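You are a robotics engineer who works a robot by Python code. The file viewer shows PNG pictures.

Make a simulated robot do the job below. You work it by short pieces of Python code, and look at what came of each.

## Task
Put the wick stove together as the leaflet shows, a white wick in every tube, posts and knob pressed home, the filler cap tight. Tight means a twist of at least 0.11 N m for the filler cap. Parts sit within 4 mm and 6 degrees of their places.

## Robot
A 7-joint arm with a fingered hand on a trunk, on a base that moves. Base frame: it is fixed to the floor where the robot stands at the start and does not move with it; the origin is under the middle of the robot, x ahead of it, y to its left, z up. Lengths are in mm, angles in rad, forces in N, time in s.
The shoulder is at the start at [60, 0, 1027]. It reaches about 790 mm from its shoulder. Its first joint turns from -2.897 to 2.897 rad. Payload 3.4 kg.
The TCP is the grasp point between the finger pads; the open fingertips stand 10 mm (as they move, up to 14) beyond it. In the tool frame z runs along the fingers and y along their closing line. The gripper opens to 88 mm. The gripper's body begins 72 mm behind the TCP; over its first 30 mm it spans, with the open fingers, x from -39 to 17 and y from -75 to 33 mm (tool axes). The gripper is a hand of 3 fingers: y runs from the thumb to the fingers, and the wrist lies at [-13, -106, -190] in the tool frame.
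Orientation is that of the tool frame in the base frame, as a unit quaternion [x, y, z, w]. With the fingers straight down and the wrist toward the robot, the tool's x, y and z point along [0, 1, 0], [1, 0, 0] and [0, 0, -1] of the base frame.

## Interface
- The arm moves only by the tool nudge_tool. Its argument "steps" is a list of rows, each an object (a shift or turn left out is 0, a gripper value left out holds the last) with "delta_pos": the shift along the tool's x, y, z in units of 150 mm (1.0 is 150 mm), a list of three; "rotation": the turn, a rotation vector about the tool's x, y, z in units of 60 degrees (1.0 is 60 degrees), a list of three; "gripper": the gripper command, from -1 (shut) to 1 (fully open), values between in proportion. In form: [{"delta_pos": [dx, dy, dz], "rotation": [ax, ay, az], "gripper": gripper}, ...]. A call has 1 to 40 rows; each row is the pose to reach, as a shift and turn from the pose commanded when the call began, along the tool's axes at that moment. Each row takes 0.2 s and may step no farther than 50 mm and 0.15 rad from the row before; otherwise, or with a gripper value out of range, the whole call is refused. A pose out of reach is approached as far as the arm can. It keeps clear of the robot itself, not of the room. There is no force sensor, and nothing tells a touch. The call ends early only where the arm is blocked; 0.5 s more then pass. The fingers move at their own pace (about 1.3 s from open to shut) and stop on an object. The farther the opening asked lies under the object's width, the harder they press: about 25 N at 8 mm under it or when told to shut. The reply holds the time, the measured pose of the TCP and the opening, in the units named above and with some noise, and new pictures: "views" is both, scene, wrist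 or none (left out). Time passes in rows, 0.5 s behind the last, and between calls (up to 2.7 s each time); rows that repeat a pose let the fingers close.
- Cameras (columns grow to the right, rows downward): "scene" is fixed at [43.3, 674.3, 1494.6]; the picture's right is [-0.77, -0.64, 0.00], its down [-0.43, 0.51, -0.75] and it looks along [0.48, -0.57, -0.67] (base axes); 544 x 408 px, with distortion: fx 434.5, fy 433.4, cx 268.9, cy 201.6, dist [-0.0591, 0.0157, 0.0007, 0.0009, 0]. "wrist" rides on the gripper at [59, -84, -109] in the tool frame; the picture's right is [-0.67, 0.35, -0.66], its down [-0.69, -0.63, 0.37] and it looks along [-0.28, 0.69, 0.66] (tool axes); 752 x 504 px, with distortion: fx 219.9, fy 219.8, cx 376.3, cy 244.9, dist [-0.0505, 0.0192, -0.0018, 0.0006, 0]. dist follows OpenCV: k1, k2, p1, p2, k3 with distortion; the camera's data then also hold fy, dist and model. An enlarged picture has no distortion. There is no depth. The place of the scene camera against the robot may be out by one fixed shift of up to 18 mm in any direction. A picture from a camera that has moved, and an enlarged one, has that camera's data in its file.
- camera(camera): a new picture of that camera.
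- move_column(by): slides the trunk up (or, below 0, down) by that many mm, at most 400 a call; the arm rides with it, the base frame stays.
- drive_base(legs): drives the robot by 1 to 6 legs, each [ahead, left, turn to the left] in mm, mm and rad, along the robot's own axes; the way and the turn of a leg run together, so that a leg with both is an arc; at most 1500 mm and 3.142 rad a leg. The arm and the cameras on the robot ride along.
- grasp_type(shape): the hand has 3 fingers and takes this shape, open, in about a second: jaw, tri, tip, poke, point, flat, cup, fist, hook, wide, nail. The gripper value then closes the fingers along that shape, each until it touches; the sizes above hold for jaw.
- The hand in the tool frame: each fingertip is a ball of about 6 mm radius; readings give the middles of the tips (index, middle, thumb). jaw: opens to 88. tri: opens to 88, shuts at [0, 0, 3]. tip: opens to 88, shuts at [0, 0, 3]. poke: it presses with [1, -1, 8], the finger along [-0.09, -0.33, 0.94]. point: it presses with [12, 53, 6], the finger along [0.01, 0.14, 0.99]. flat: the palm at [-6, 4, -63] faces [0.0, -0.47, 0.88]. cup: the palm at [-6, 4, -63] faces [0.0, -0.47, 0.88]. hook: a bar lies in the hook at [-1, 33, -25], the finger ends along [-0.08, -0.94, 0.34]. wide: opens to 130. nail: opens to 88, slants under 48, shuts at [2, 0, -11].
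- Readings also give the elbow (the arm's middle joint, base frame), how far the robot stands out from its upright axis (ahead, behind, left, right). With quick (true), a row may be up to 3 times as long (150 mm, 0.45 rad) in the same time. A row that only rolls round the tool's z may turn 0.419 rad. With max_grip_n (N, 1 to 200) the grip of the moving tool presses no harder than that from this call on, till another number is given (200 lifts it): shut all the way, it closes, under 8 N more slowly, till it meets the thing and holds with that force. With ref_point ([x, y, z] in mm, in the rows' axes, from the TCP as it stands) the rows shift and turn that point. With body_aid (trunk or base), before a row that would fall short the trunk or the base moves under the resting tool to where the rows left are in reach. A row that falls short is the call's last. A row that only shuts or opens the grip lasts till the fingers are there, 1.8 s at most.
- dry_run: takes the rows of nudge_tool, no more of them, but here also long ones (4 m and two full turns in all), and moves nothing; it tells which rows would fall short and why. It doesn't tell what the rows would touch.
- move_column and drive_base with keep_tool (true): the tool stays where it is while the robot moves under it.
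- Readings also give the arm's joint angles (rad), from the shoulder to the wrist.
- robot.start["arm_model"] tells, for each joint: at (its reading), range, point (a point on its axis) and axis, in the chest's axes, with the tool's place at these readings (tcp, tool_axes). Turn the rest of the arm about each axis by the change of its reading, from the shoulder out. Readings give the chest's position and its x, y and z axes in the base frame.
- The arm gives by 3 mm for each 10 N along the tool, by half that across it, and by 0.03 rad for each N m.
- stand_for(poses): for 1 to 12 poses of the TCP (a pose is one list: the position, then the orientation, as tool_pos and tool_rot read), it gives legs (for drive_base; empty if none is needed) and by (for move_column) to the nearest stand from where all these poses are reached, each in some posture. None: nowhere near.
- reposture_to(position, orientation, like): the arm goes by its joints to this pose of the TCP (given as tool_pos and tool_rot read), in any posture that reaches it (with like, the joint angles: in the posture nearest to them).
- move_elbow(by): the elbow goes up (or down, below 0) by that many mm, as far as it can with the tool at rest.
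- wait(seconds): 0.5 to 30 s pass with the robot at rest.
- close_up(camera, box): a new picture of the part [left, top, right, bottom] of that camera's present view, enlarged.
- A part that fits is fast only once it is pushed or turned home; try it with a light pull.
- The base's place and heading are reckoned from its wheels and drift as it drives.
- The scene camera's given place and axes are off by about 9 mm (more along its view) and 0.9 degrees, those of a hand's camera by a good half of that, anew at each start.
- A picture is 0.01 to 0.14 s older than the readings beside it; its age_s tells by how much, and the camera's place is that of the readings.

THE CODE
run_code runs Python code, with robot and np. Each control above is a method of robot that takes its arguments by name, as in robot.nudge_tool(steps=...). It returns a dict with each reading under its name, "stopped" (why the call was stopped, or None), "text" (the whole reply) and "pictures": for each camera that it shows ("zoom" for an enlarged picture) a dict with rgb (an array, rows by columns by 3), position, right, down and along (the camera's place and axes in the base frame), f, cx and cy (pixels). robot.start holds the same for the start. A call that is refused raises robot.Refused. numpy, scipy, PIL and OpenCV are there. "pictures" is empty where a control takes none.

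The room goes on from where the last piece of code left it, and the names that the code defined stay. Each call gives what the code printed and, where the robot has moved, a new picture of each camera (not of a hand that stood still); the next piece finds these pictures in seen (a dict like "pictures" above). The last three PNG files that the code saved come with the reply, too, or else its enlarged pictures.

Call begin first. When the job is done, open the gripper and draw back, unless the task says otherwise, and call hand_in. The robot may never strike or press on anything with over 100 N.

Request:
begin()

```text
The code runs in /workdir/runs/start0.
t: 0.0
tool_pos: [313.0, -131.7, 1086.9]
tool_rot: [0.707, 0.707, 0.0, 0.001]
width: 87.2
shape: jaw
fingertips: [[5.3, 49.7, 1.9], [-9.4, 50.6, 3.0], [-0.4, -50.4, 0.8]]
joint angles: [0.375, -0.571, -0.265, 2.194, 0.271, 0.984, -0.73]
elbow: [-46.5, 37.6, 1265.1]
trunk travel left (down, up): [-500.0, 90.0]
robot x, y, heading: [0.5, -2.2, -0.001]
stands out: [377.0, 245.0, 244.0, 236.0]
chest position: [0.2, 1.1, 1026.6]
chest axes: [[1.0, 0.0, 0.0009], [0.0, 1.0, -0.0004], [-0.0009, 0.0004, 1.0]]
at 0 s; pictures: scene, wrist
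```

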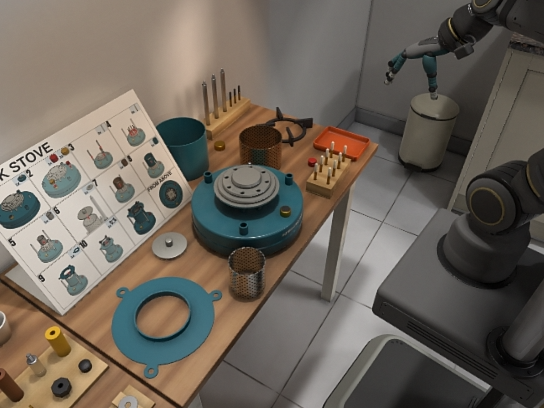

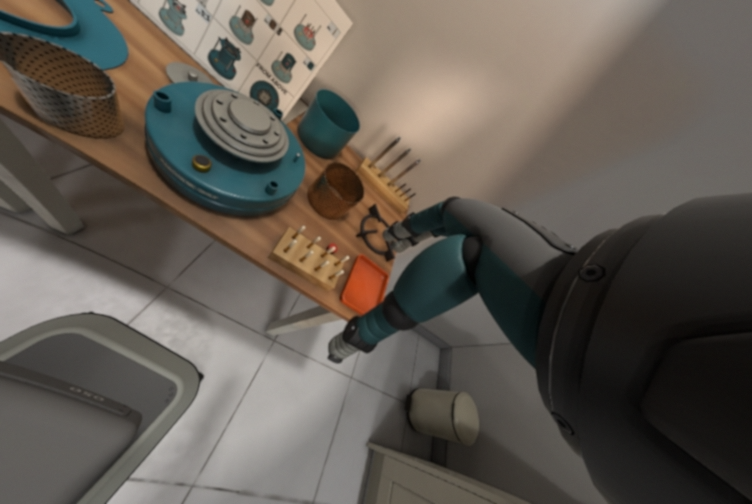

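```python
print(robot.start.keys())
print(robot.start['arm_model'])
print(robot.start['text'])
for k,v in robot.start['pictures'].items():
    print(k,{a:b for a,b in v.items() if a!='rgb'})
from PIL import Image
def sv(p,name,scale=1):
    im=Image.fromarray(p['rgb'] if isinstance(p,dict) else p)
    if scale!=1: im=im.resize((int(im.width*scale),int(im.height*scale)),Image.LANCZOS)
    im.save(name)
r=robot.close_up(camera='scene',box=[0,80,200,320]);print(r['pictures']['zoom']['rgb'].shape);sv(r['pictures']['zoom'],'a.png',2)
r=robot.close_up(camera='scene',box=[170,60,390,225]);sv(r['pictures']['zoom'],'b.png',2)
r=robot.close_up(camera='scene',box=[100,200,340,400]);sv(r['pictures']['zoom'],'c.png',2)
```

```text
dict_keys(['stopped', 'text', 't', 'tool_pos', 'tool_rot', 'width', 'shape', 'fingertips', 'joint angles', 'elbow', 'trunk travel left (down, up)', 'robot x, y, heading', 'stands out', 'chest position', 'chest axes', 'pictures', 'arm_model'])
{'at': [0.37559, -0.5702, -0.26512, 2.19475, 0.27105, 0.98384, -0.72972], 'range': [[-2.86234, 2.86234], [-1.46608, 2.05949], [-2.56563, 2.56563], [0.03491, 2.56563], [-2.86234, 2.86234], [-2.00713, 2.00713], [-3.00197, 3.00197]], 'point': [[60.8, -0.4, -153.2], [60.9, -0.4, 0.3], [21.7, 15.0, 66.1], [-47.1, 32.5, 237.4], [34.6, -28.1, 264.3], [209.6, -145.4, 249.5], [251.7, -145.4, 193.6]], 'axis': [[-0.0009, 0.0004, -1.0], [0.3668, 0.9303, 0.0001], [-0.5015, 0.1977, 0.8423], [0.5593, 0.8168, 0.1413], [0.8287, -0.5554, -0.0699], [0.5332, 0.7452, 0.4006], [0.6008, -0.0002, -0.7994]], 'slides': [False, False, False, False, False, False, False], 'tcp': [315.3, -132.7, 59.6], 'tool_axes': [[0.0003, 1.0, 0.0], [1.0, -0.0003, -0.0012], [-0.0012, 0.0, -1.0]]}
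t: 0.0
tool_pos: [313.0, -131.7, 1086.9]
tool_rot: [0.707, 0.707, 0.0, 0.001]
width: 87.2
shape: jaw
fingertips: [[5.3, 49.7, 1.9], [-9.4, 50.6, 3.0], [-0.4, -50.4, 0.8]]
joint angles: [0.375, -0.571, -0.265, 2.194, 0.271, 0.984, -0.73]
elbow: [-46.5, 37.6, 1265.1]
trunk travel left (down, up): [-500.0, 90.0]
robot x, y, heading: [0.5, -2.2, -0.001]
stands out: [377.0, 245.0, 244.0, 236.0]
chest position: [0.2, 1.1, 1026.6]
chest axes: [[1.0, 0.0, 0.0009], [0.0, 1.0, -0.0004], [-0.0009, 0.0004, 1.0]]
scene {'position': array([  43.3,  674.3, 1494.6]), 'right': array([-0.7691, -0.6392,  0.    ]), 'down': array([-0.4263,  0.5129, -0.7451]), 'along': array([ 0.4763, -0.5731, -0.6669]), 'f': 434.5, 'cx': 268.9, 'cy': 201.6, 'fy': 433.4, 'dist': array([-0.0591,  0.0157,  0.0007,  0.0009,  0.    ]), 'model': 'radial', 'age_s': 0.018}
wrist {'position': array([ 229.1,  -72.1, 1196.8]), 'right': array([ 0.3489, -0.6692,  0.656 ]), 'down': array([-0.6295, -0.686 , -0.365 ]), 'along': array([ 0.6943, -0.2856, -0.6606]), 'f': 219.9, 'cx': 376.3, 'cy': 244.9, 'fy': 219.8, 'dist': array([-0.0505,  0.0192, -0.0018,  0.0006,  0.    ]), 'model': 'radial', 'age_s': 0.017}
(410, 544, 3)
at 0 s; pictures: a.png, b.png, c.png
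```

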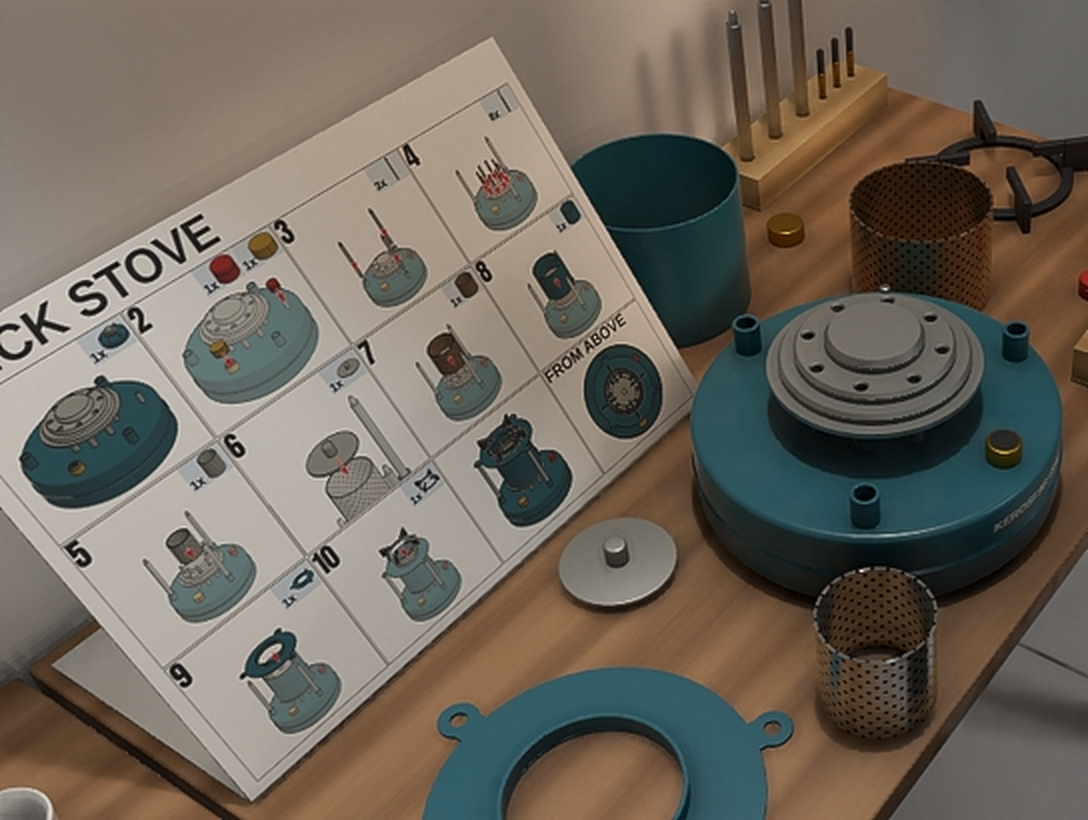

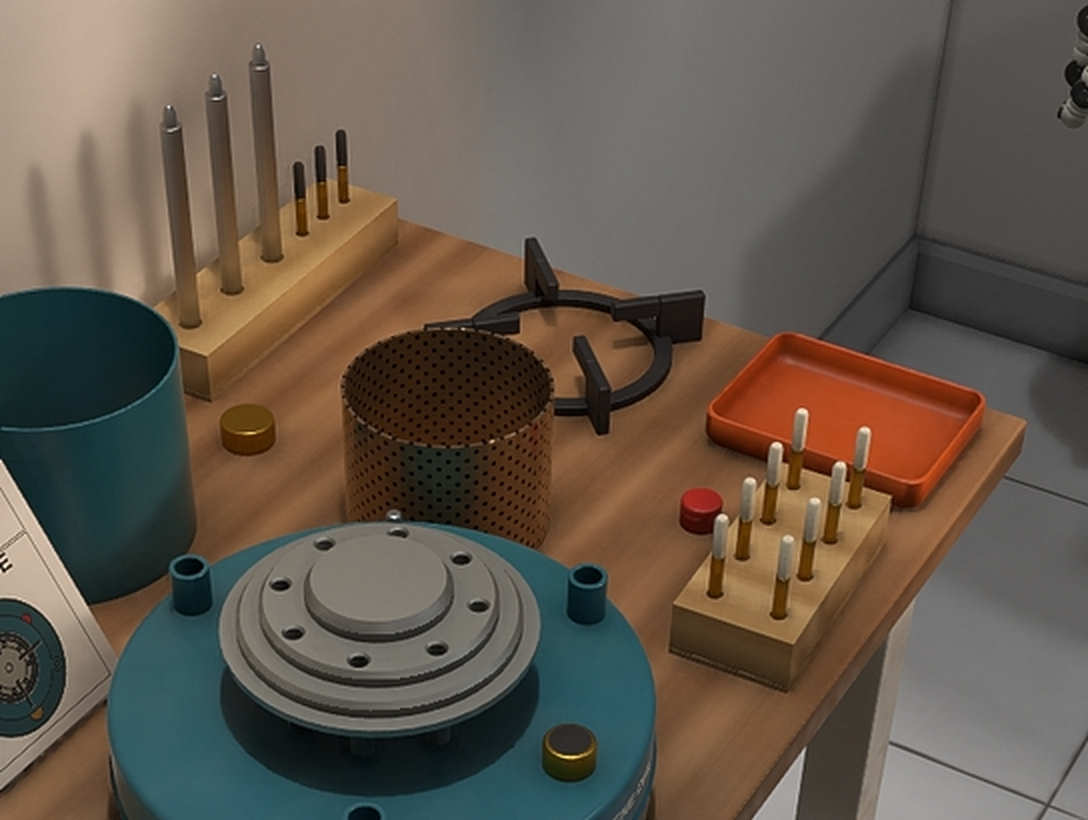

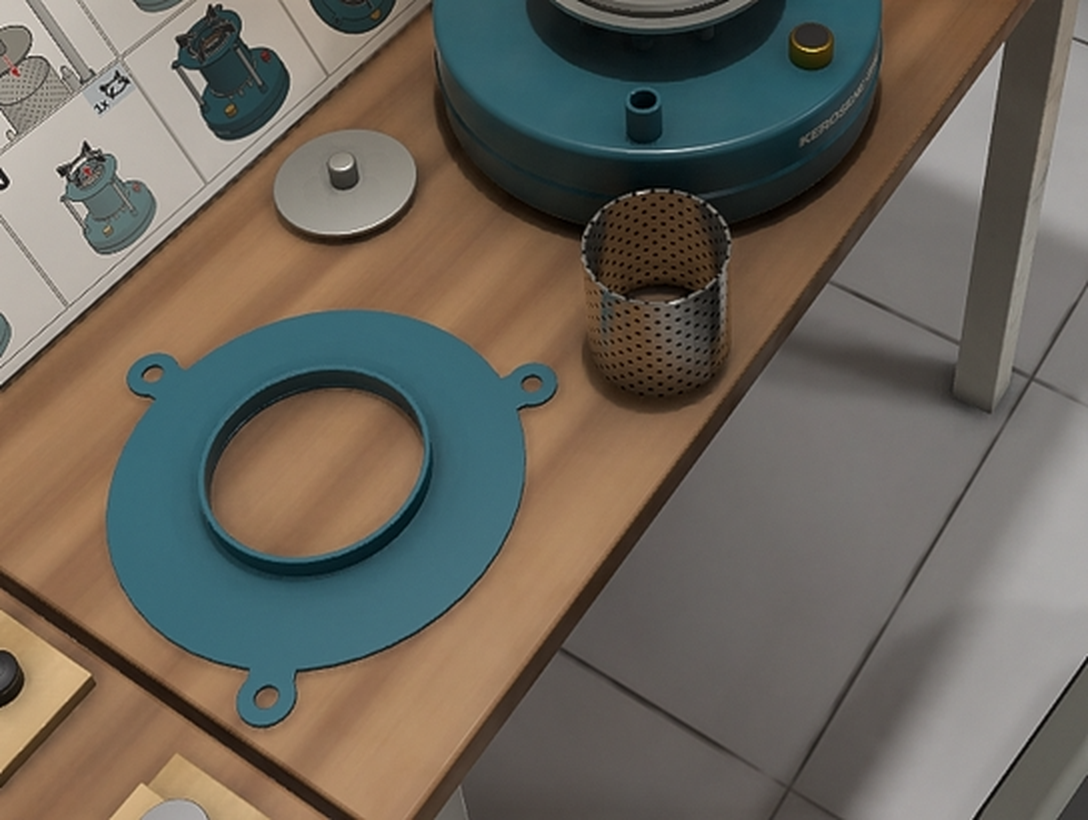

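```python
def zoom(cam,box,name=None,scale=2):
    r=robot.close_up(camera=cam,box=[int(b) for b in box]); p=r['pictures']['zoom']
    if name: sv(p,name,scale)
    return p
p=zoom('scene',[0,140,100,215],'a.png')
print({a:b for a,b in p.items() if a!='rgb'})
p=zoom('scene',[80,105,180,180],'b.png')
p=zoom('scene',[110,150,200,245],'c.png')
```

```text
{'position': array([  43.3,  674.3, 1494.6]), 'right': array([-0.7691, -0.6392,  0.    ]), 'down': array([-0.4263,  0.5129, -0.7451]), 'along': array([ 0.4763, -0.5731, -0.6669]), 'f': 2252.7, 'cx': 1428.5, 'cy': 333.7, 'age_s': 0.018}
at 0 s; pictures: a.png, b.png, c.png
```

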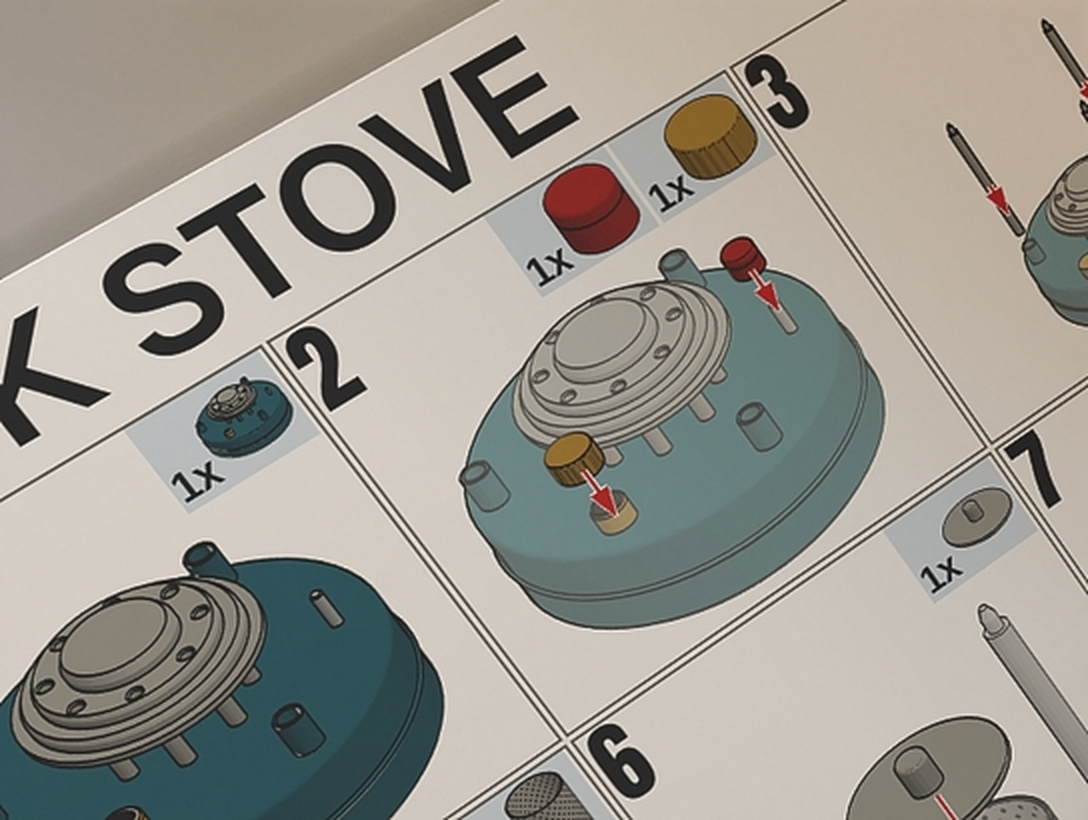

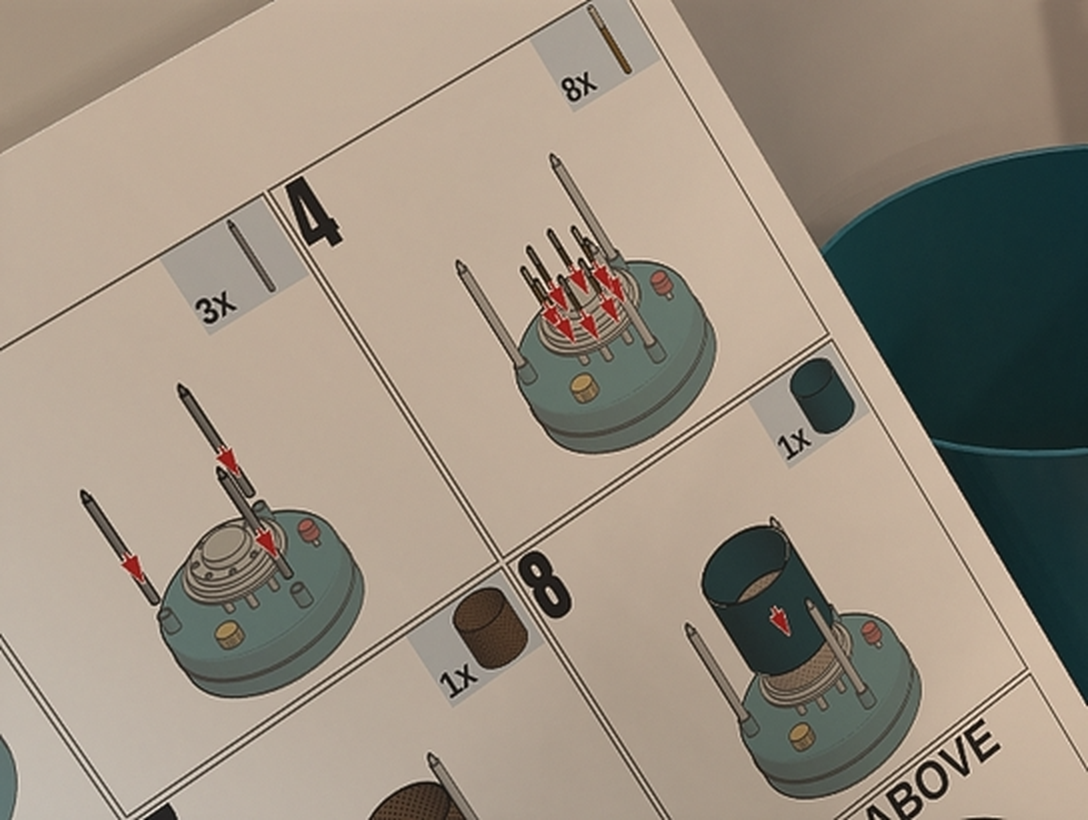

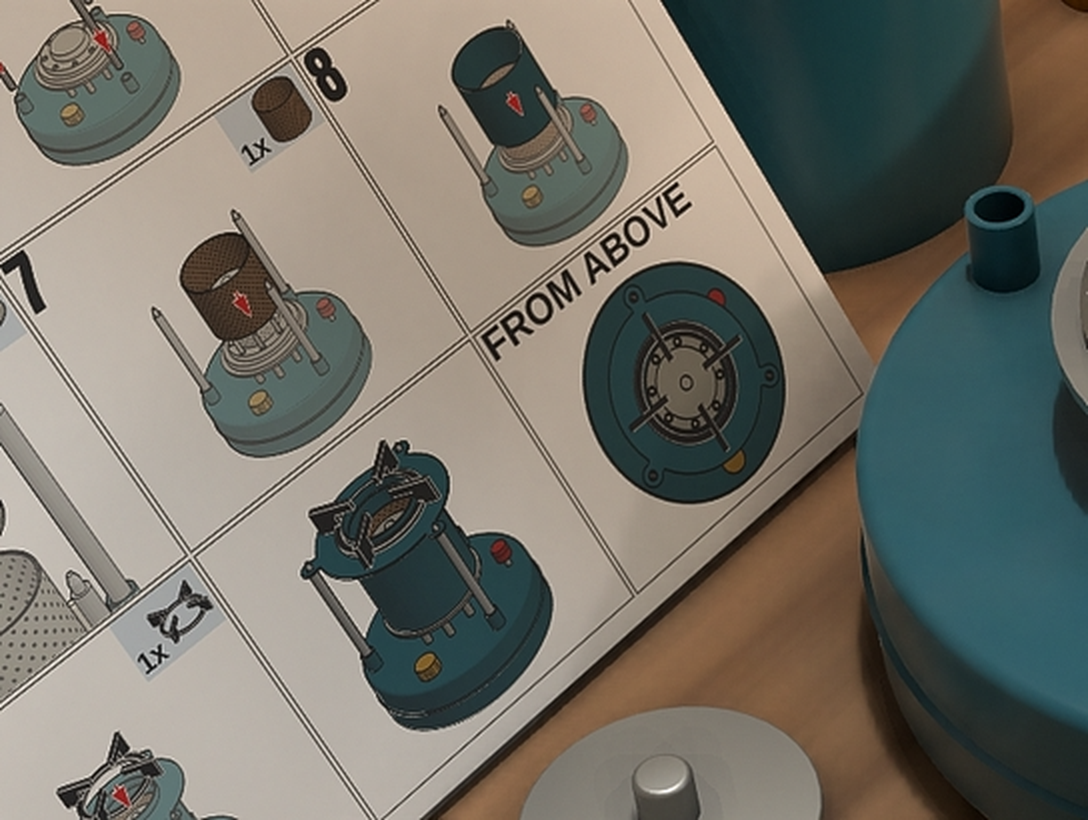

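```python
p=zoom('scene',[20,205,120,295],'a.png')
p=zoom('scene',[70,170,170,245],'b.png')
p=zoom('wrist',[140,0,370,130],'c.png')
```

```text
at 0 s; pictures: a.png, b.png, c.png
```

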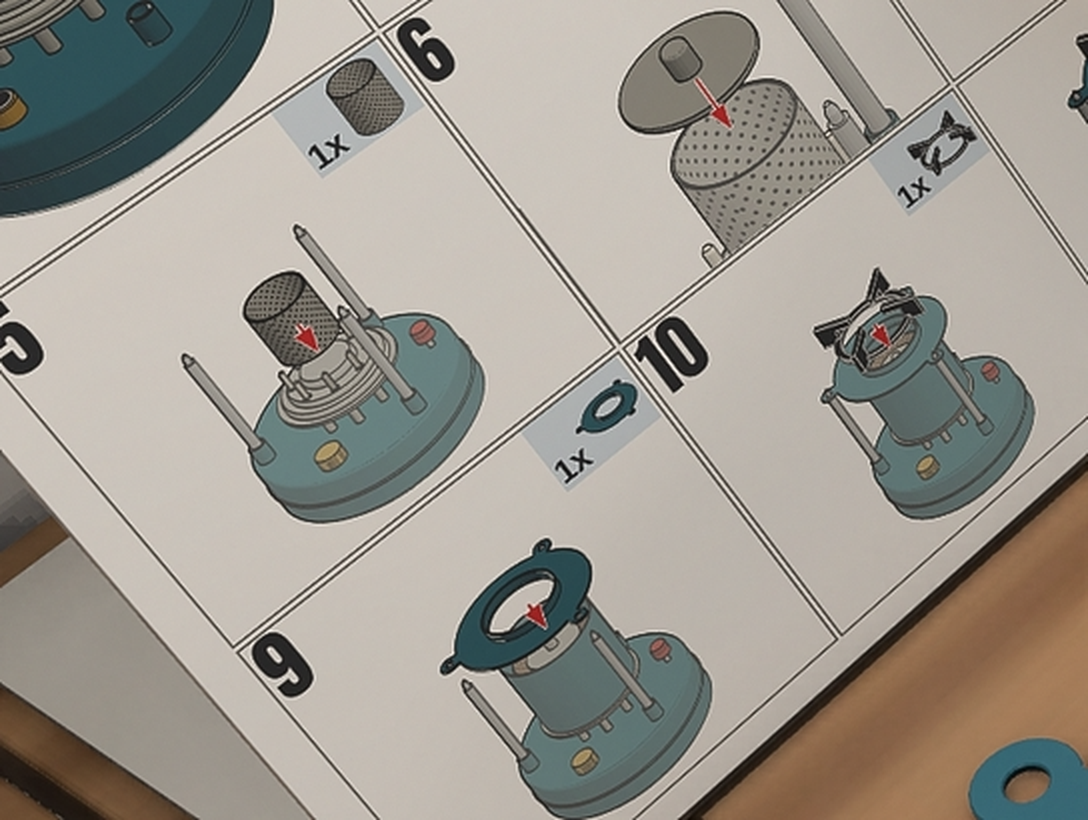

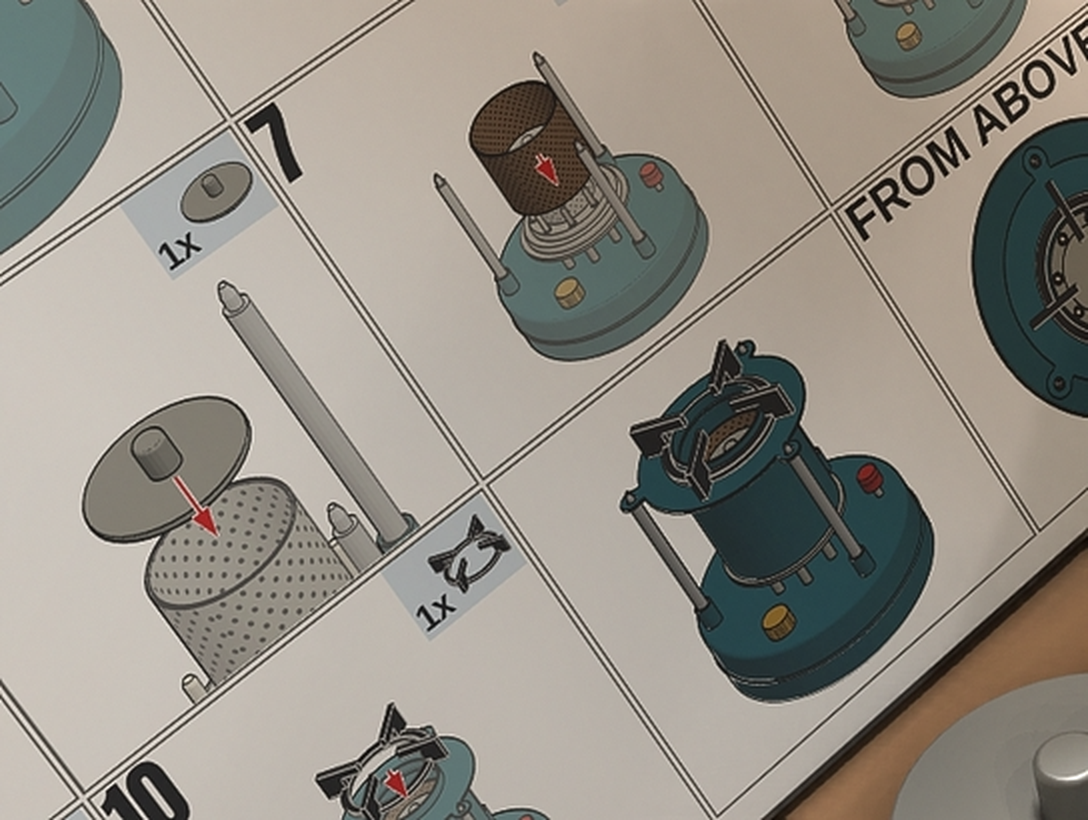

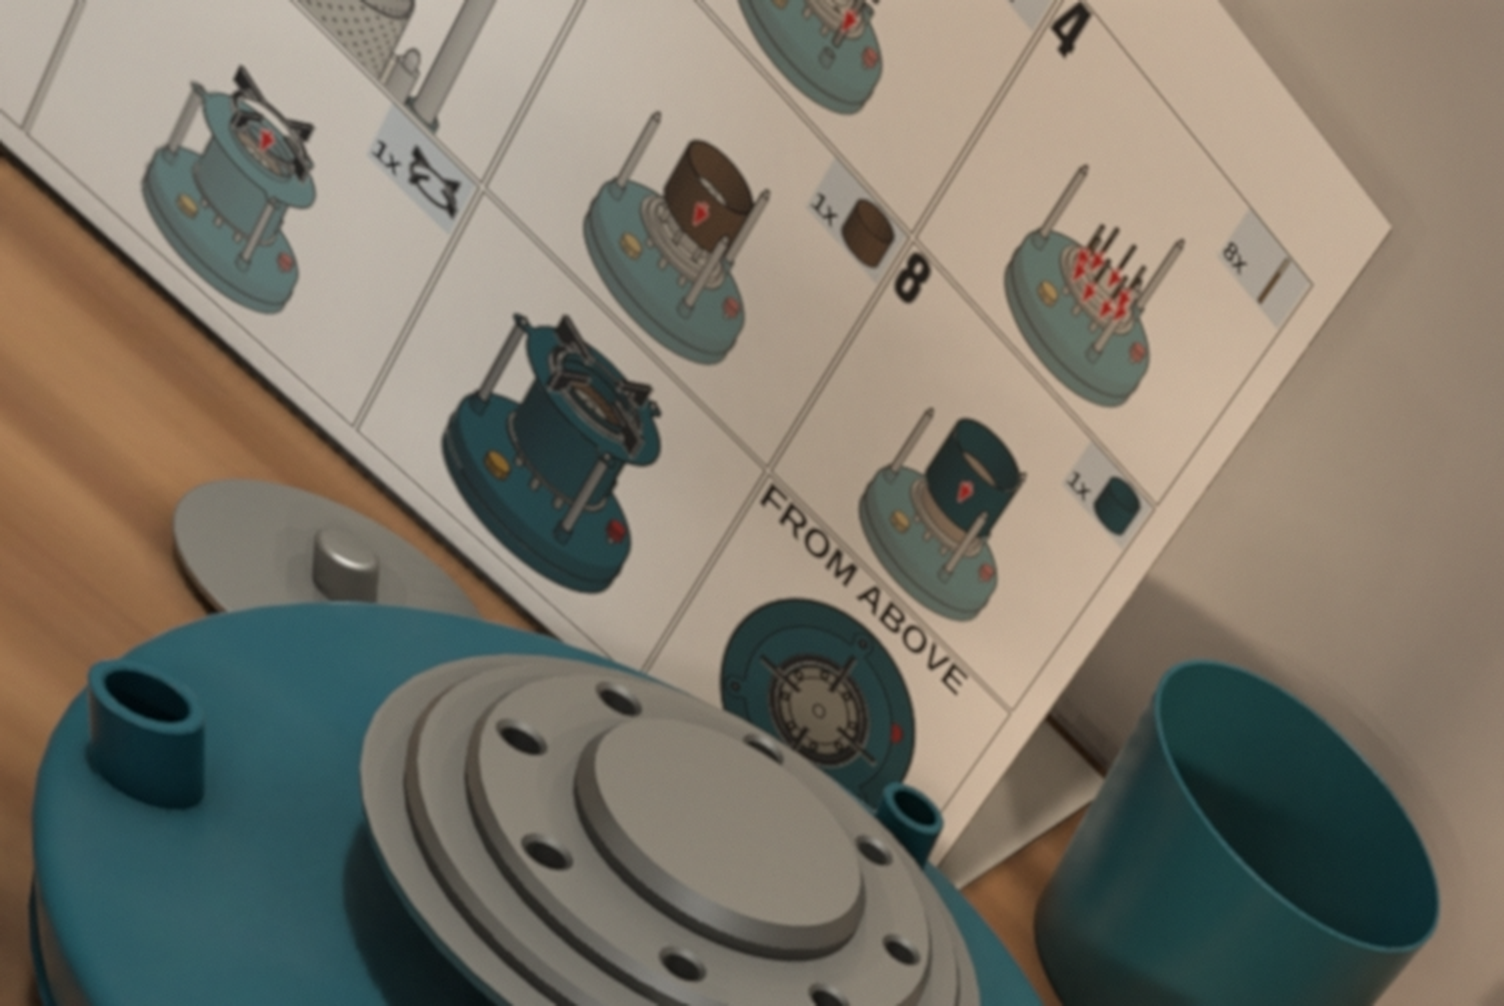

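```python
import cv2, time, pickle
from scipy.spatial.transform import Rotation as Rot
from scipy.optimize import least_squares
np.set_printoptions(precision=2,suppress=True,linewidth=150)
def camR(p): return np.array([p['right'],p['down'],p['along']],float).T
def normpt(p,uv):
    uv=np.array(uv,float)
    fy=p.get('fy',p['f'])
    if 'dist' in p and p['dist'] is not None:
        K=np.array([[p['f'],0,p['cx']],[0,fy,p['cy']],[0,0,1.]])
        x=cv2.undistortPointsIter(uv.reshape(-1,1,2),K,np.array(p['dist']),None,None,(3,100,1e-9)).reshape(2)
    else: x=np.array([(uv[0]-p['cx'])/p['f'],(uv[1]-p['cy'])/fy])
    return np.array([x[0],x[1],1.])
def ray(p,uv):
    d=camR(p)@normpt(p,uv); return np.array(p['position'],float),d/np.linalg.norm(d)
def tri(rays):
    A=np.zeros((3,3));b=np.zeros(3)
    for o,d in rays:
        M=np.eye(3)-np.outer(d,d);A+=M;b+=M@o
    x=np.linalg.solve(A,b)
    return x,[round(float(np.linalg.norm(np.cross(x-o,d))),2) for o,d in rays]
def onz(p,uv,z):
    o,d=ray(p,uv); return o+d*(z-o[2])/d[2]
def proj(p,X):
    X=np.atleast_2d(np.array(X,float)); c=(X-np.array(p['position']))@camR(p)
    x=c[:,0]/c[:,2];y=c[:,1]/c[:,2]
    if 'dist' in p and p['dist'] is not None:
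        k1,k2,p1,p2,k3=p['dist'];r2=x*x+y*y;k=1+k1*r2+k2*r2**2+k3*r2**3
        x,y=x*k+2*p1*x*y+p2*(r2+2*x*x),y*k+p1*(r2+2*y*y)+2*p2*x*y
    return np.stack([x*p['f']+p['cx'],y*p.get('fy',p['f'])+p['cy']],1)
S0=robot.start['pictures']['scene'];W0=robot.start['pictures']['wrist']
pts={'neck':((285.5,210.5),(202,161)),'sockA':((243,225),(161,97)),'sockB':((289,176),(273,186)),'knob':((312,161),(332,248)),'plate':((246,178),(250,115)),'casingtop':((180,131),(337,110)),'disc':((169,240),(191,72))}
for k,(a,b) in pts.items(): print(k,*tri([ray(S0,a),ray(W0,b)]))
for i in range(4):
    r=robot.camera(camera='wrist'); print(r.keys(), r['text'])
```

```text
neck [459.75 110.35 836.43] [5.28, 5.28]
sockA [491.09 213.31 847.68] [7.23, 7.23]
sockB [521.19  17.35 843.31] [7.43, 7.43]
knob [ 573.85 -160.56  761.75] [7.63, 7.63]
plate [562.22 126.28 886.13] [4.41, 4.41]
casingtop [835.24  82.23 875.28] [5.29, 5.29]
disc [634.41 307.58 782.78] [5.32, 5.32]
dict_keys(['stopped', 'text', 'taken', 'pictures']) taken
dict_keys(['stopped', 'text', 'taken', 'pictures']) taken
dict_keys(['stopped', 'text', 'taken', 'pictures']) taken
dict_keys(['stopped', 'text', 'taken', 'pictures']) taken
at 0 s; pictures: none, as the robot has not moved
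```

```python
t0=time.time()
for i in range(8):
    r=robot.wait(seconds=0.5)
    c=robot.camera(camera='wrist')['pictures']['wrist']
    print(r['t'],r['tool_pos'],r['tool_rot'],r['width'],r['joint angles'],r['chest position'],r['robot x, y, heading'],c['position'],c['along'].tolist())
print(time.time()-t0)
print(r['text'])
```

```text
0.5 [312.6, -132.0, 1086.8] [0.707, 0.707, 0.0, 0.001] 87.2 [0.375, -0.571, -0.267, 2.196, 0.271, 0.983, -0.731] [0.2, 1.1, 1026.6] [0.5, -2.2, -0.001] [ 228.7  -72.4 1196.7] [0.6949, -0.2858, -0.6599]
1.0 [313.1, -131.6, 1086.8] [0.707, 0.707, 0.0, 0.001] 87.2 [0.375, -0.571, -0.265, 2.196, 0.271, 0.983, -0.73] [0.2, 1.1, 1026.6] [0.5, -2.2, -0.001] [ 229.1  -72.  1196.6] [0.6949, -0.2859, -0.6599]
1.5 [313.1, -131.7, 1086.8] [0.707, 0.707, 0.0, 0.001] 87.2 [0.375, -0.571, -0.265, 2.196, 0.271, 0.983, -0.73] [0.2, 1.1, 1026.6] [0.5, -2.2, -0.001] [ 229.1  -72.  1196.6] [0.6949, -0.2859, -0.6599]
2.0 [313.1, -131.7, 1086.8] [0.707, 0.707, 0.0, 0.001] 87.2 [0.375, -0.571, -0.265, 2.196, 0.271, 0.983, -0.73] [0.2, 1.1, 1026.6] [0.5, -2.2, -0.001] [ 229.1  -72.  1196.6] [0.6949, -0.2859, -0.6599]
2.5 [313.1, -131.7, 1086.8] [0.707, 0.707, 0.0, 0.001] 87.2 [0.375, -0.571, -0.265, 2.196, 0.271, 0.983, -0.73] [0.2, 1.1, 1026.6] [0.5, -2.2, -0.001] [ 229.1  -72.  1196.6] [0.6949, -0.2859, -0.6599]
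3.1 [313.1, -131.7, 1086.8] [0.707, 0.707, 0.0, 0.001] 87.2 [0.375, -0.571, -0.265, 2.196, 0.271, 0.983, -0.73] [0.2, 1.1, 1026.6] [0.5, -2.2, -0.001] [ 229.1  -72.  1196.6] [0.6949, -0.2859, -0.6599]
3.6 [313.1, -131.7, 1086.8] [0.707, 0.707, 0.0, 0.001] 87.2 [0.375, -0.571, -0.265, 2.196, 0.271, 0.983, -0.73] [0.2, 1.1, 1026.6] [0.5, -2.2, -0.001] [ 229.1  -72.  1196.6] [0.6949, -0.2859, -0.6599]
4.1 [313.1, -131.7, 1086.8] [0.707, 0.707, 0.0, 0.001] 87.2 [0.375, -0.571, -0.265, 2.196, 0.271, 0.983, -0.73] [0.2, 1.1, 1026.6] [0.5, -2.2, -0.001] [ 229.1  -72.  1196.6] [0.6949, -0.2859, -0.6599]
8.382070064544678
t: 4.1
tool_pos: [313.1, -131.7, 1086.8]
tool_rot: [0.707, 0.707, 0.0, 0.001]
width: 87.2
shape: jaw
fingertips: [[5.3, 49.7, 1.9], [-9.4, 50.6, 3.0], [-0.4, -50.4, 0.8]]
joint angles: [0.375, -0.571, -0.265, 2.196, 0.271, 0.983, -0.73]
elbow: [-46.5, 37.6, 1265.1]
trunk travel left (down, up): [-500.0, 90.0]
robot x, y, heading: [0.5, -2.2, -0.001]
stands out: [377.0, 245.0, 244.0, 236.0]
chest position: [0.2, 1.1, 1026.6]
chest axes: [[1.0, 0.0, 0.0009], [0.0, 1.0, -0.0004], [-0.0009, 0.0004, 1.0]]
at 4 s; pictures: scene, wrist
```

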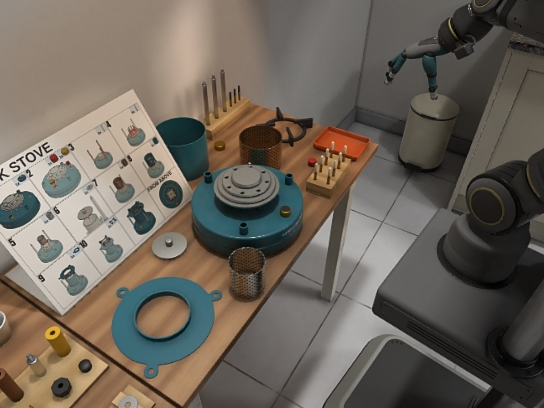

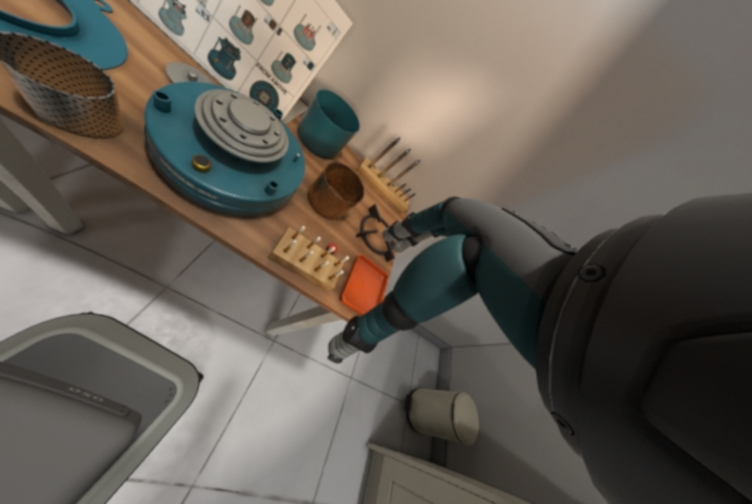

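```python
R0=np.array([[0,1,0],[1,0,0],[0,0,-1.]]).T
class St: pass
st=St(); st.P=np.array([313.1,-131.7,1086.8]); st.R=R0.copy(); st.g=1.0; st.r=r
def meas(r=None):
    r=r or st.r
    return np.array(r['tool_pos'],float),Rot.from_quat(r['tool_rot']).as_matrix()
def Rz(deg): return Rot.from_euler('z',deg,degrees=True).as_matrix()
def Rax(ax,deg):
    ax=np.array(ax,float); return Rot.from_rotvec(ax/np.linalg.norm(ax)*np.radians(deg)).as_matrix()
def Rd(yaw=0,pitch=0,roll=0):
    # yaw about base z; pitch>0: fingers lean forward (away from wrist)
    return Rz(yaw)@Rax([0,1,0],-pitch)@Rax([1,0,0],roll)@R0
def mkrows(poses,P0=None,R0_=None):
    P0=st.P if P0 is None else P0; Rc=st.R if R0_ is None else R0_
    rows=[]
    for q in poses:
        P,R=q[0],q[1]
        row={'delta_pos':(Rc.T@(np.array(P)-P0)/150).tolist(),'rotation':(Rot.from_matrix(Rc.T@R).as_rotvec()/(np.pi/3)).tolist()}
        if len(q)>2 and q[2] is not None: row['gripper']=float(q[2])
        rows.append(row)
    return rows
def interp(P0,Ra,P1,Rb,step=30,astep=0.12):
    rv=Rot.from_matrix(Ra.T@Rb).as_rotvec()
    n=int(max(1,np.ceil(np.linalg.norm(P1-P0)/step-1e-9),np.ceil(np.linalg.norm(rv)/astep-1e-9)))
    return [(P0+(P1-P0)*i/n,Ra@Rot.from_rotvec(rv*i/n).as_matrix()) for i in range(1,n+1)]
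def err():
    P,R=meas(); return P-st.P,np.degrees(Rot.from_matrix(R@st.R.T).as_rotvec())
def show(tag=''):
    P,R=meas();e,a=err()
    print(tag,'t',st.r['t'],'P',P,'err',e,'aerr',a,'w',st.r['width'],'stop',st.r['stopped'])
def send(poses,verbose=False,**kw):
    for i in range(0,len(poses),40):
        ch=poses[i:i+40]
        r=robot.nudge_tool(steps=mkrows(ch),**kw); st.r=r
        st.P=np.array(ch[-1][0],float);st.R=np.array(ch[-1][1])
        for q in ch:
            if len(q)>2 and q[2] is not None: st.g=q[2]
        if r['stopped']:
            print('STOPPED',r['text']); 
            st.P,st.R=meas(r)
            raise RuntimeError('stopped')
    if verbose: show()
    return r
def go(P=None,R=None,step=30,astep=0.12,hold=0,verbose=True,**kw):
    P=st.P if P is None else np.array(P,float); R=st.R if R is None else R
    ps=interp(st.P,st.R,P,R,step,astep)
    ps+= [ps[-1]]*hold
    return send(ps,verbose=verbose,**kw)
def rel(d,**kw): return go(st.P+np.array(d,float),**kw)
def dry(*poses):
    r=robot.dry_run(steps=mkrows([(np.array(p,float),R) for p,R in poses])); return r['text']
def grip(g,n=1,verbose=True,**kw):
    return send([(st.P,st.R,g)]*n,verbose=verbose,**kw)
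print(dry(([420,60,1050],Rd())))
r=go([420,60,1050],Rd());print(r['text'])
```

```text
every row is in reach
fingertips at the last pose, as now bent (base frame): [[470.0, 64.0, 1048.0], [471.0, 50.0, 1047.0], [371.0, 59.0, 1049.0]]
 t 6.8 P [ 422.2   57.8 1050.5] err [ 2.2 -2.2  0.5] aerr [-0.08 -0.08  0.  ] w 87.3 stop None
t: 6.8
tool_pos: [422.2, 57.8, 1050.5]
tool_rot: [0.707, 0.707, 0.0, 0.001]
width: 87.3
shape: jaw
fingertips: [[5.3, 49.7, 1.9], [-9.4, 50.6, 3.0], [-0.4, -50.4, 0.8]]
joint angles: [0.386, -0.361, 0.457, 2.14, 0.154, 0.684, 0.01]
elbow: [9.5, 37.8, 1279.1]
joints allow a turn about the tool's z of: [2.443, -2.618]
trunk travel left (down, up): [-500.0, 90.0]
robot x, y, heading: [0.5, -2.2, -0.001]
stands out: [486.0, 245.0, 245.0, 236.0]
chest position: [0.5, 1.4, 1026.6]
chest axes: [[1.0, 0.0, 0.0006], [0.0, 1.0, -0.0007], [-0.0006, 0.0007, 1.0]]
at 7 s; pictures: scene, wrist
```

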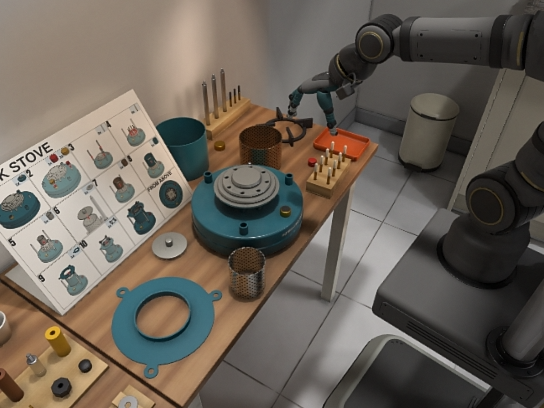

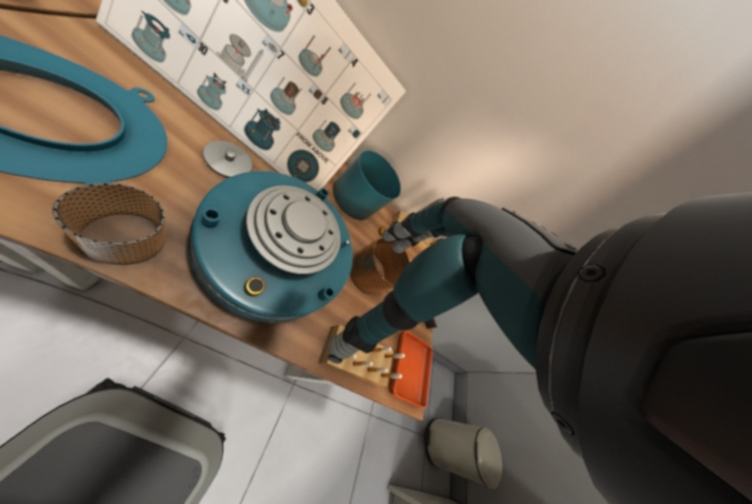

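```python
W1=seen['wrist']
print(tri([ray(S0,(134,89)),ray(W0,(352,22)),ray(W1,(406,92))]))
print(tri([ray(S0,(61,317)),ray(W1,(97,24))]))
print(tri([ray(S0,(222,69)),ray(W0,(420,161))]))
print(tri([ray(S0,(204,82)),ray(W0,(400,137))]))
for uv in [(379,144),(183,406),(252,104),(0,279),(163,315),(248,285),(219,146),(290,130),(341,143),(320,190),(260,160)]:
    print(uv,onz(S0,uv,762))
p=zoom('wrist',[290,170,500,380],'a.png',1)
print(p['rgb'].shape,{a:b for a,b in p.items() if a!='rgb'})
p=zoom('scene',[270,60,370,150],'b.png',2)
```

```text
(array([ 866.12,  169.78, 1024.48]), [2.55, 3.76, 4.54])
(array([661.34, 570.21, 756.35]), [5.45, 5.45])
(array([ 938.8 , -182.77,  925.06]), [2.75, 2.75])
(array([913.56, -84.54, 930.05]), [1.04, 1.04])
(379, 144) [ 479.11 -364.15  762.  ]
(183, 406) [348.88 531.57 762.  ]
(252, 104) [ 929.04 -301.59  762.  ]
(0, 279) [851.91 606.77 762.  ]
(163, 315) [512.53 435.92 762.  ]
(248, 285) [433.03 273.58 762.  ]
(219, 146) [838.19 -51.08 762.  ]
(290, 130) [ 729.96 -254.44  762.  ]
(341, 143) [ 569.16 -295.34  762.  ]
(320, 190) [493.12 -75.43 762.  ]
(260, 160) [699.23 -75.45 762.  ]
(503, 752, 3) {'position': array([ 337.9,  118.2, 1160.7]), 'right': array([ 0.35, -0.67,  0.66]), 'down': array([-0.63, -0.69, -0.37]), 'along': array([ 0.69, -0.29, -0.66]), 'f': 513.8, 'cx': 330.9, 'cy': 177.5, 'age_s': 0.017}
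at 7 s; pictures: a.png, b.png
```

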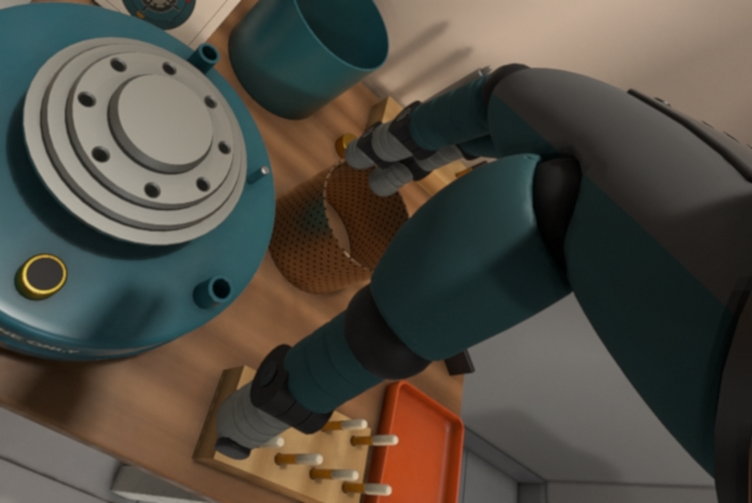

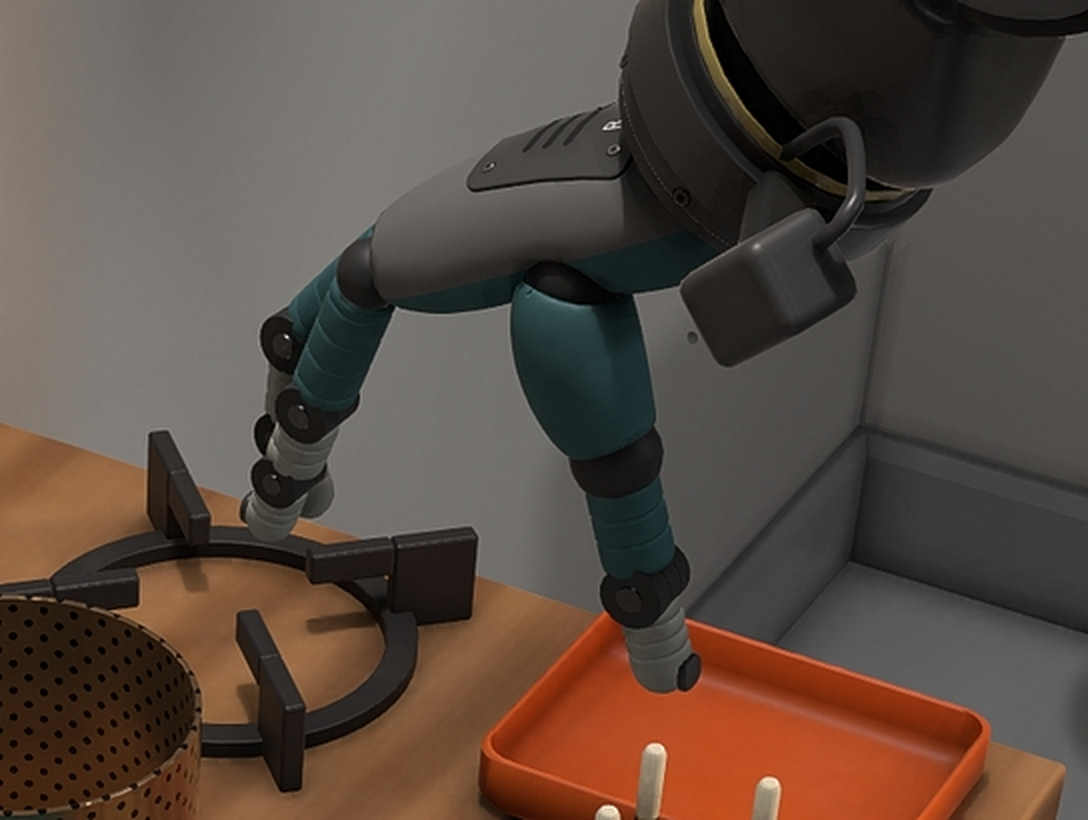

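```python
SURV=[]
def tiles(cam,boxes):
    return [zoom(cam,b) for b in boxes]
WT=[[0,0,255,171],[230,0,485,171],[0,160,255,331],[230,160,485,331],[100,320,355,491]]
def survey():
    r=robot.wait(seconds=0.5); st.r=r
    w=robot.camera(camera='wrist')['pictures']['wrist']
    SURV.append({'r':r,'cmd':(st.P.copy(),st.R.copy()),'wide':w,'tiles':tiles('wrist',WT)})
poses=[([420,60,1050],Rd()),([480,200,1010],Rd()),([470,200,1010],Rd(35)),([520,30,1000],Rd(45)),([580,-80,1010],Rd(70)),([560,-120,1010],Rd(20)),([560,60,1000],Rd(0)),([560,130,1000],Rd(-30)),([520,300,1010],Rd(-40)),([520,200,1020],Rd(10,-25)),([600,100,1060],Rd(10,20)),([620,0,1020],Rd(0,-10,20))]
print(dry(*poses))
```

```text
every row is in reach
fingertips at the last pose, as now bent (base frame): [[669.0, 5.0, 1011.0], [669.0, -8.0, 1005.0], [572.0, 0.0, 1027.0]]
at 7 s; pictures: scene, wrist
```

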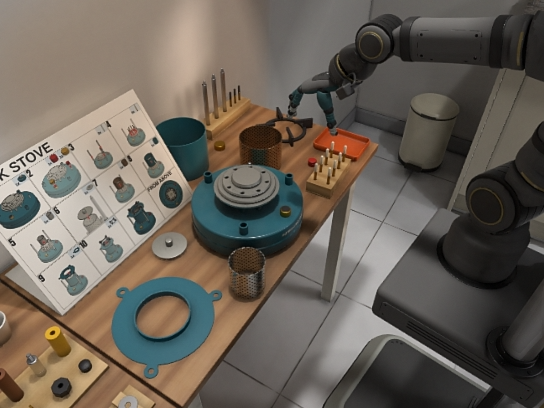

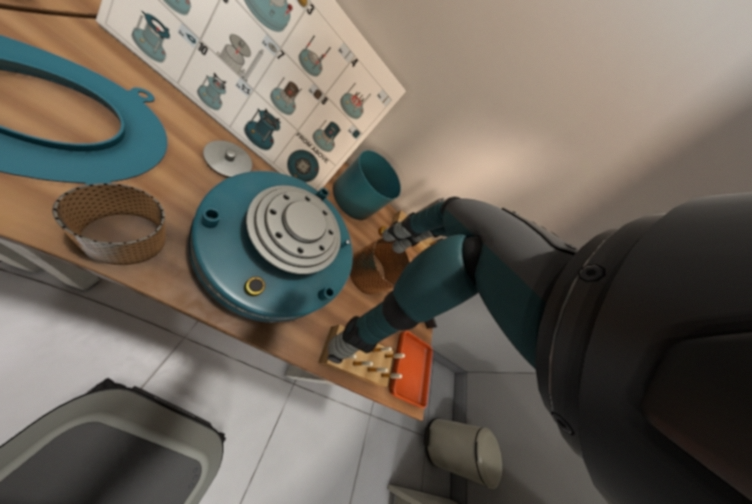

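```python
t0=time.time()
STILES=tiles('scene',[[0,80,136,182],[60,150,196,252],[0,200,136,302],[180,150,316,252],[180,60,316,162],[260,110,396,212],[100,270,236,372],[170,220,306,322]])
for P,R in poses:
    go(P,R); survey(); print(st.r['joint angles'],st.r['chest position'])
print(time.time()-t0)
def mosaic(ims,cols,name,scale=1):
    ims=[i['rgb'] if isinstance(i,dict) else i for i in ims]
    h=max(i.shape[0] for i in ims);w=max(i.shape[1] for i in ims)
    rows=int(np.ceil(len(ims)/cols));M=np.zeros((rows*h,cols*w,3),np.uint8)
    for k,i in enumerate(ims): M[k//cols*h:k//cols*h+i.shape[0],k%cols*w:k%cols*w+i.shape[1]]=i
    sv(M,name,scale)
mosaic([s['wide'] for s in SURV[:6]],2,'a.png');mosaic([s['wide'] for s in SURV[6:]],2,'b.png')
```

```text
t 7.1 P [ 422.2   57.7 1050.5] err [ 2.2 -2.3  0.5] aerr [-0.08 -0.08  0.  ] w 87.3 stop None
[0.386, -0.361, 0.457, 2.14, 0.154, 0.684, 0.01] [0.4, 1.4, 1026.6]
 t 9.4 P [ 482.3  200.  1008.5] err [ 2.3  0.  -1.5] aerr [-0.08 -0.08 -0.08] w 87.3 stop None
[0.367, 0.211, 0.991, 1.824, -0.771, 0.766, 1.018] [-0.6, 0.7, 1026.7]
 t 11.5 P [ 472.6  198.1 1009.7] err [ 2.6 -1.9 -0.3] aerr [-0.36 -0.2   0.13] w 87.3 stop None
[0.876, 0.33, 1.415, 1.871, -0.393, 0.592, 0.065] [-0.6, 0.6, 1026.3]
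 t 14.5 P [ 522.6   30.7 1002.5] err [2.6 0.7 2.5] aerr [ 0.36 -0.03 -0.03] w 87.3 stop None
[1.182, 0.761, 1.482, 1.691, -0.461, 0.833, -0.513] [-0.6, 0.1, 1027.3]
 t 16.6 P [ 580.8  -79.7 1009.2] err [ 0.8  0.3 -0.8] aerr [-0.02 -0.11  0.19] w 87.3 stop None
[0.771, 1.14, 1.36, 0.744, -0.517, 1.531, -1.213] [-0.4, -0.0, 1027.3]
 t 19.1 P [ 560.2 -122.1 1011.2] err [ 0.2 -2.1  1.2] aerr [-0.09  0.07 -0.3 ] w 87.3 stop None
[1.236, 0.764, 1.3, 1.463, -0.511, 0.852, -0.377] [-0.6, -0.0, 1026.9]
 t 21.6 P [561.5  58.3 999.6] err [ 1.5 -1.7 -0.4] aerr [-0.08  0.08  0.  ] w 87.3 stop None
[0.686, 0.386, 0.972, 1.698, -0.693, 0.656, 0.583] [-0.6, 0.4, 1027.1]
 t 24.1 P [561.6 129.5 999.7] err [ 1.6 -0.5 -0.3] aerr [-0.11  0.2   0.26] w 87.3 stop None
[0.155, 0.494, 0.742, 1.489, -1.004, 1.094, 1.395] [-0.5, 1.3, 1026.7]
 t 26.4 P [ 520.4  299.8 1009.9] err [ 0.4 -0.2 -0.1] aerr [-0.1  -0.05 -0.1 ] w 87.3 stop None
[-0.457, 0.82, 0.642, 0.916, -1.1, 1.58, 1.669] [-0.5, 1.7, 1026.7]
 t 29.1 P [ 521.6  198.2 1019.8] err [ 1.6 -1.8 -0.2] aerr [ 0.02 -0.16  0.14] w 87.3 stop None
[0.143, 0.77, 1.011, 1.063, -0.738, 1.41, 0.524] [-0.4, 1.3, 1026.4]
 t 31.5 P [ 601.4   98.1 1060.5] err [ 1.4 -1.9  0.5] aerr [0.02 0.22 0.06] w 87.7 stop None
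[0.752, 0.34, 1.065, 1.726, -0.885, 0.33, 0.667] [-0.6, 1.1, 1026.8]
 t 33.8 P [ 621.    -1.4 1020.6] err [ 1.  -1.4  0.6] aerr [ 0.21 -0.22  0.14] w 87.7 stop None
[0.73, 0.887, 1.145, 1.077, -0.578, 1.052, 0.29] [0.0, -0.8, 1025.6]
65.33309316635132
at 34 s; pictures: scene, wrist, a.png, b.png
```

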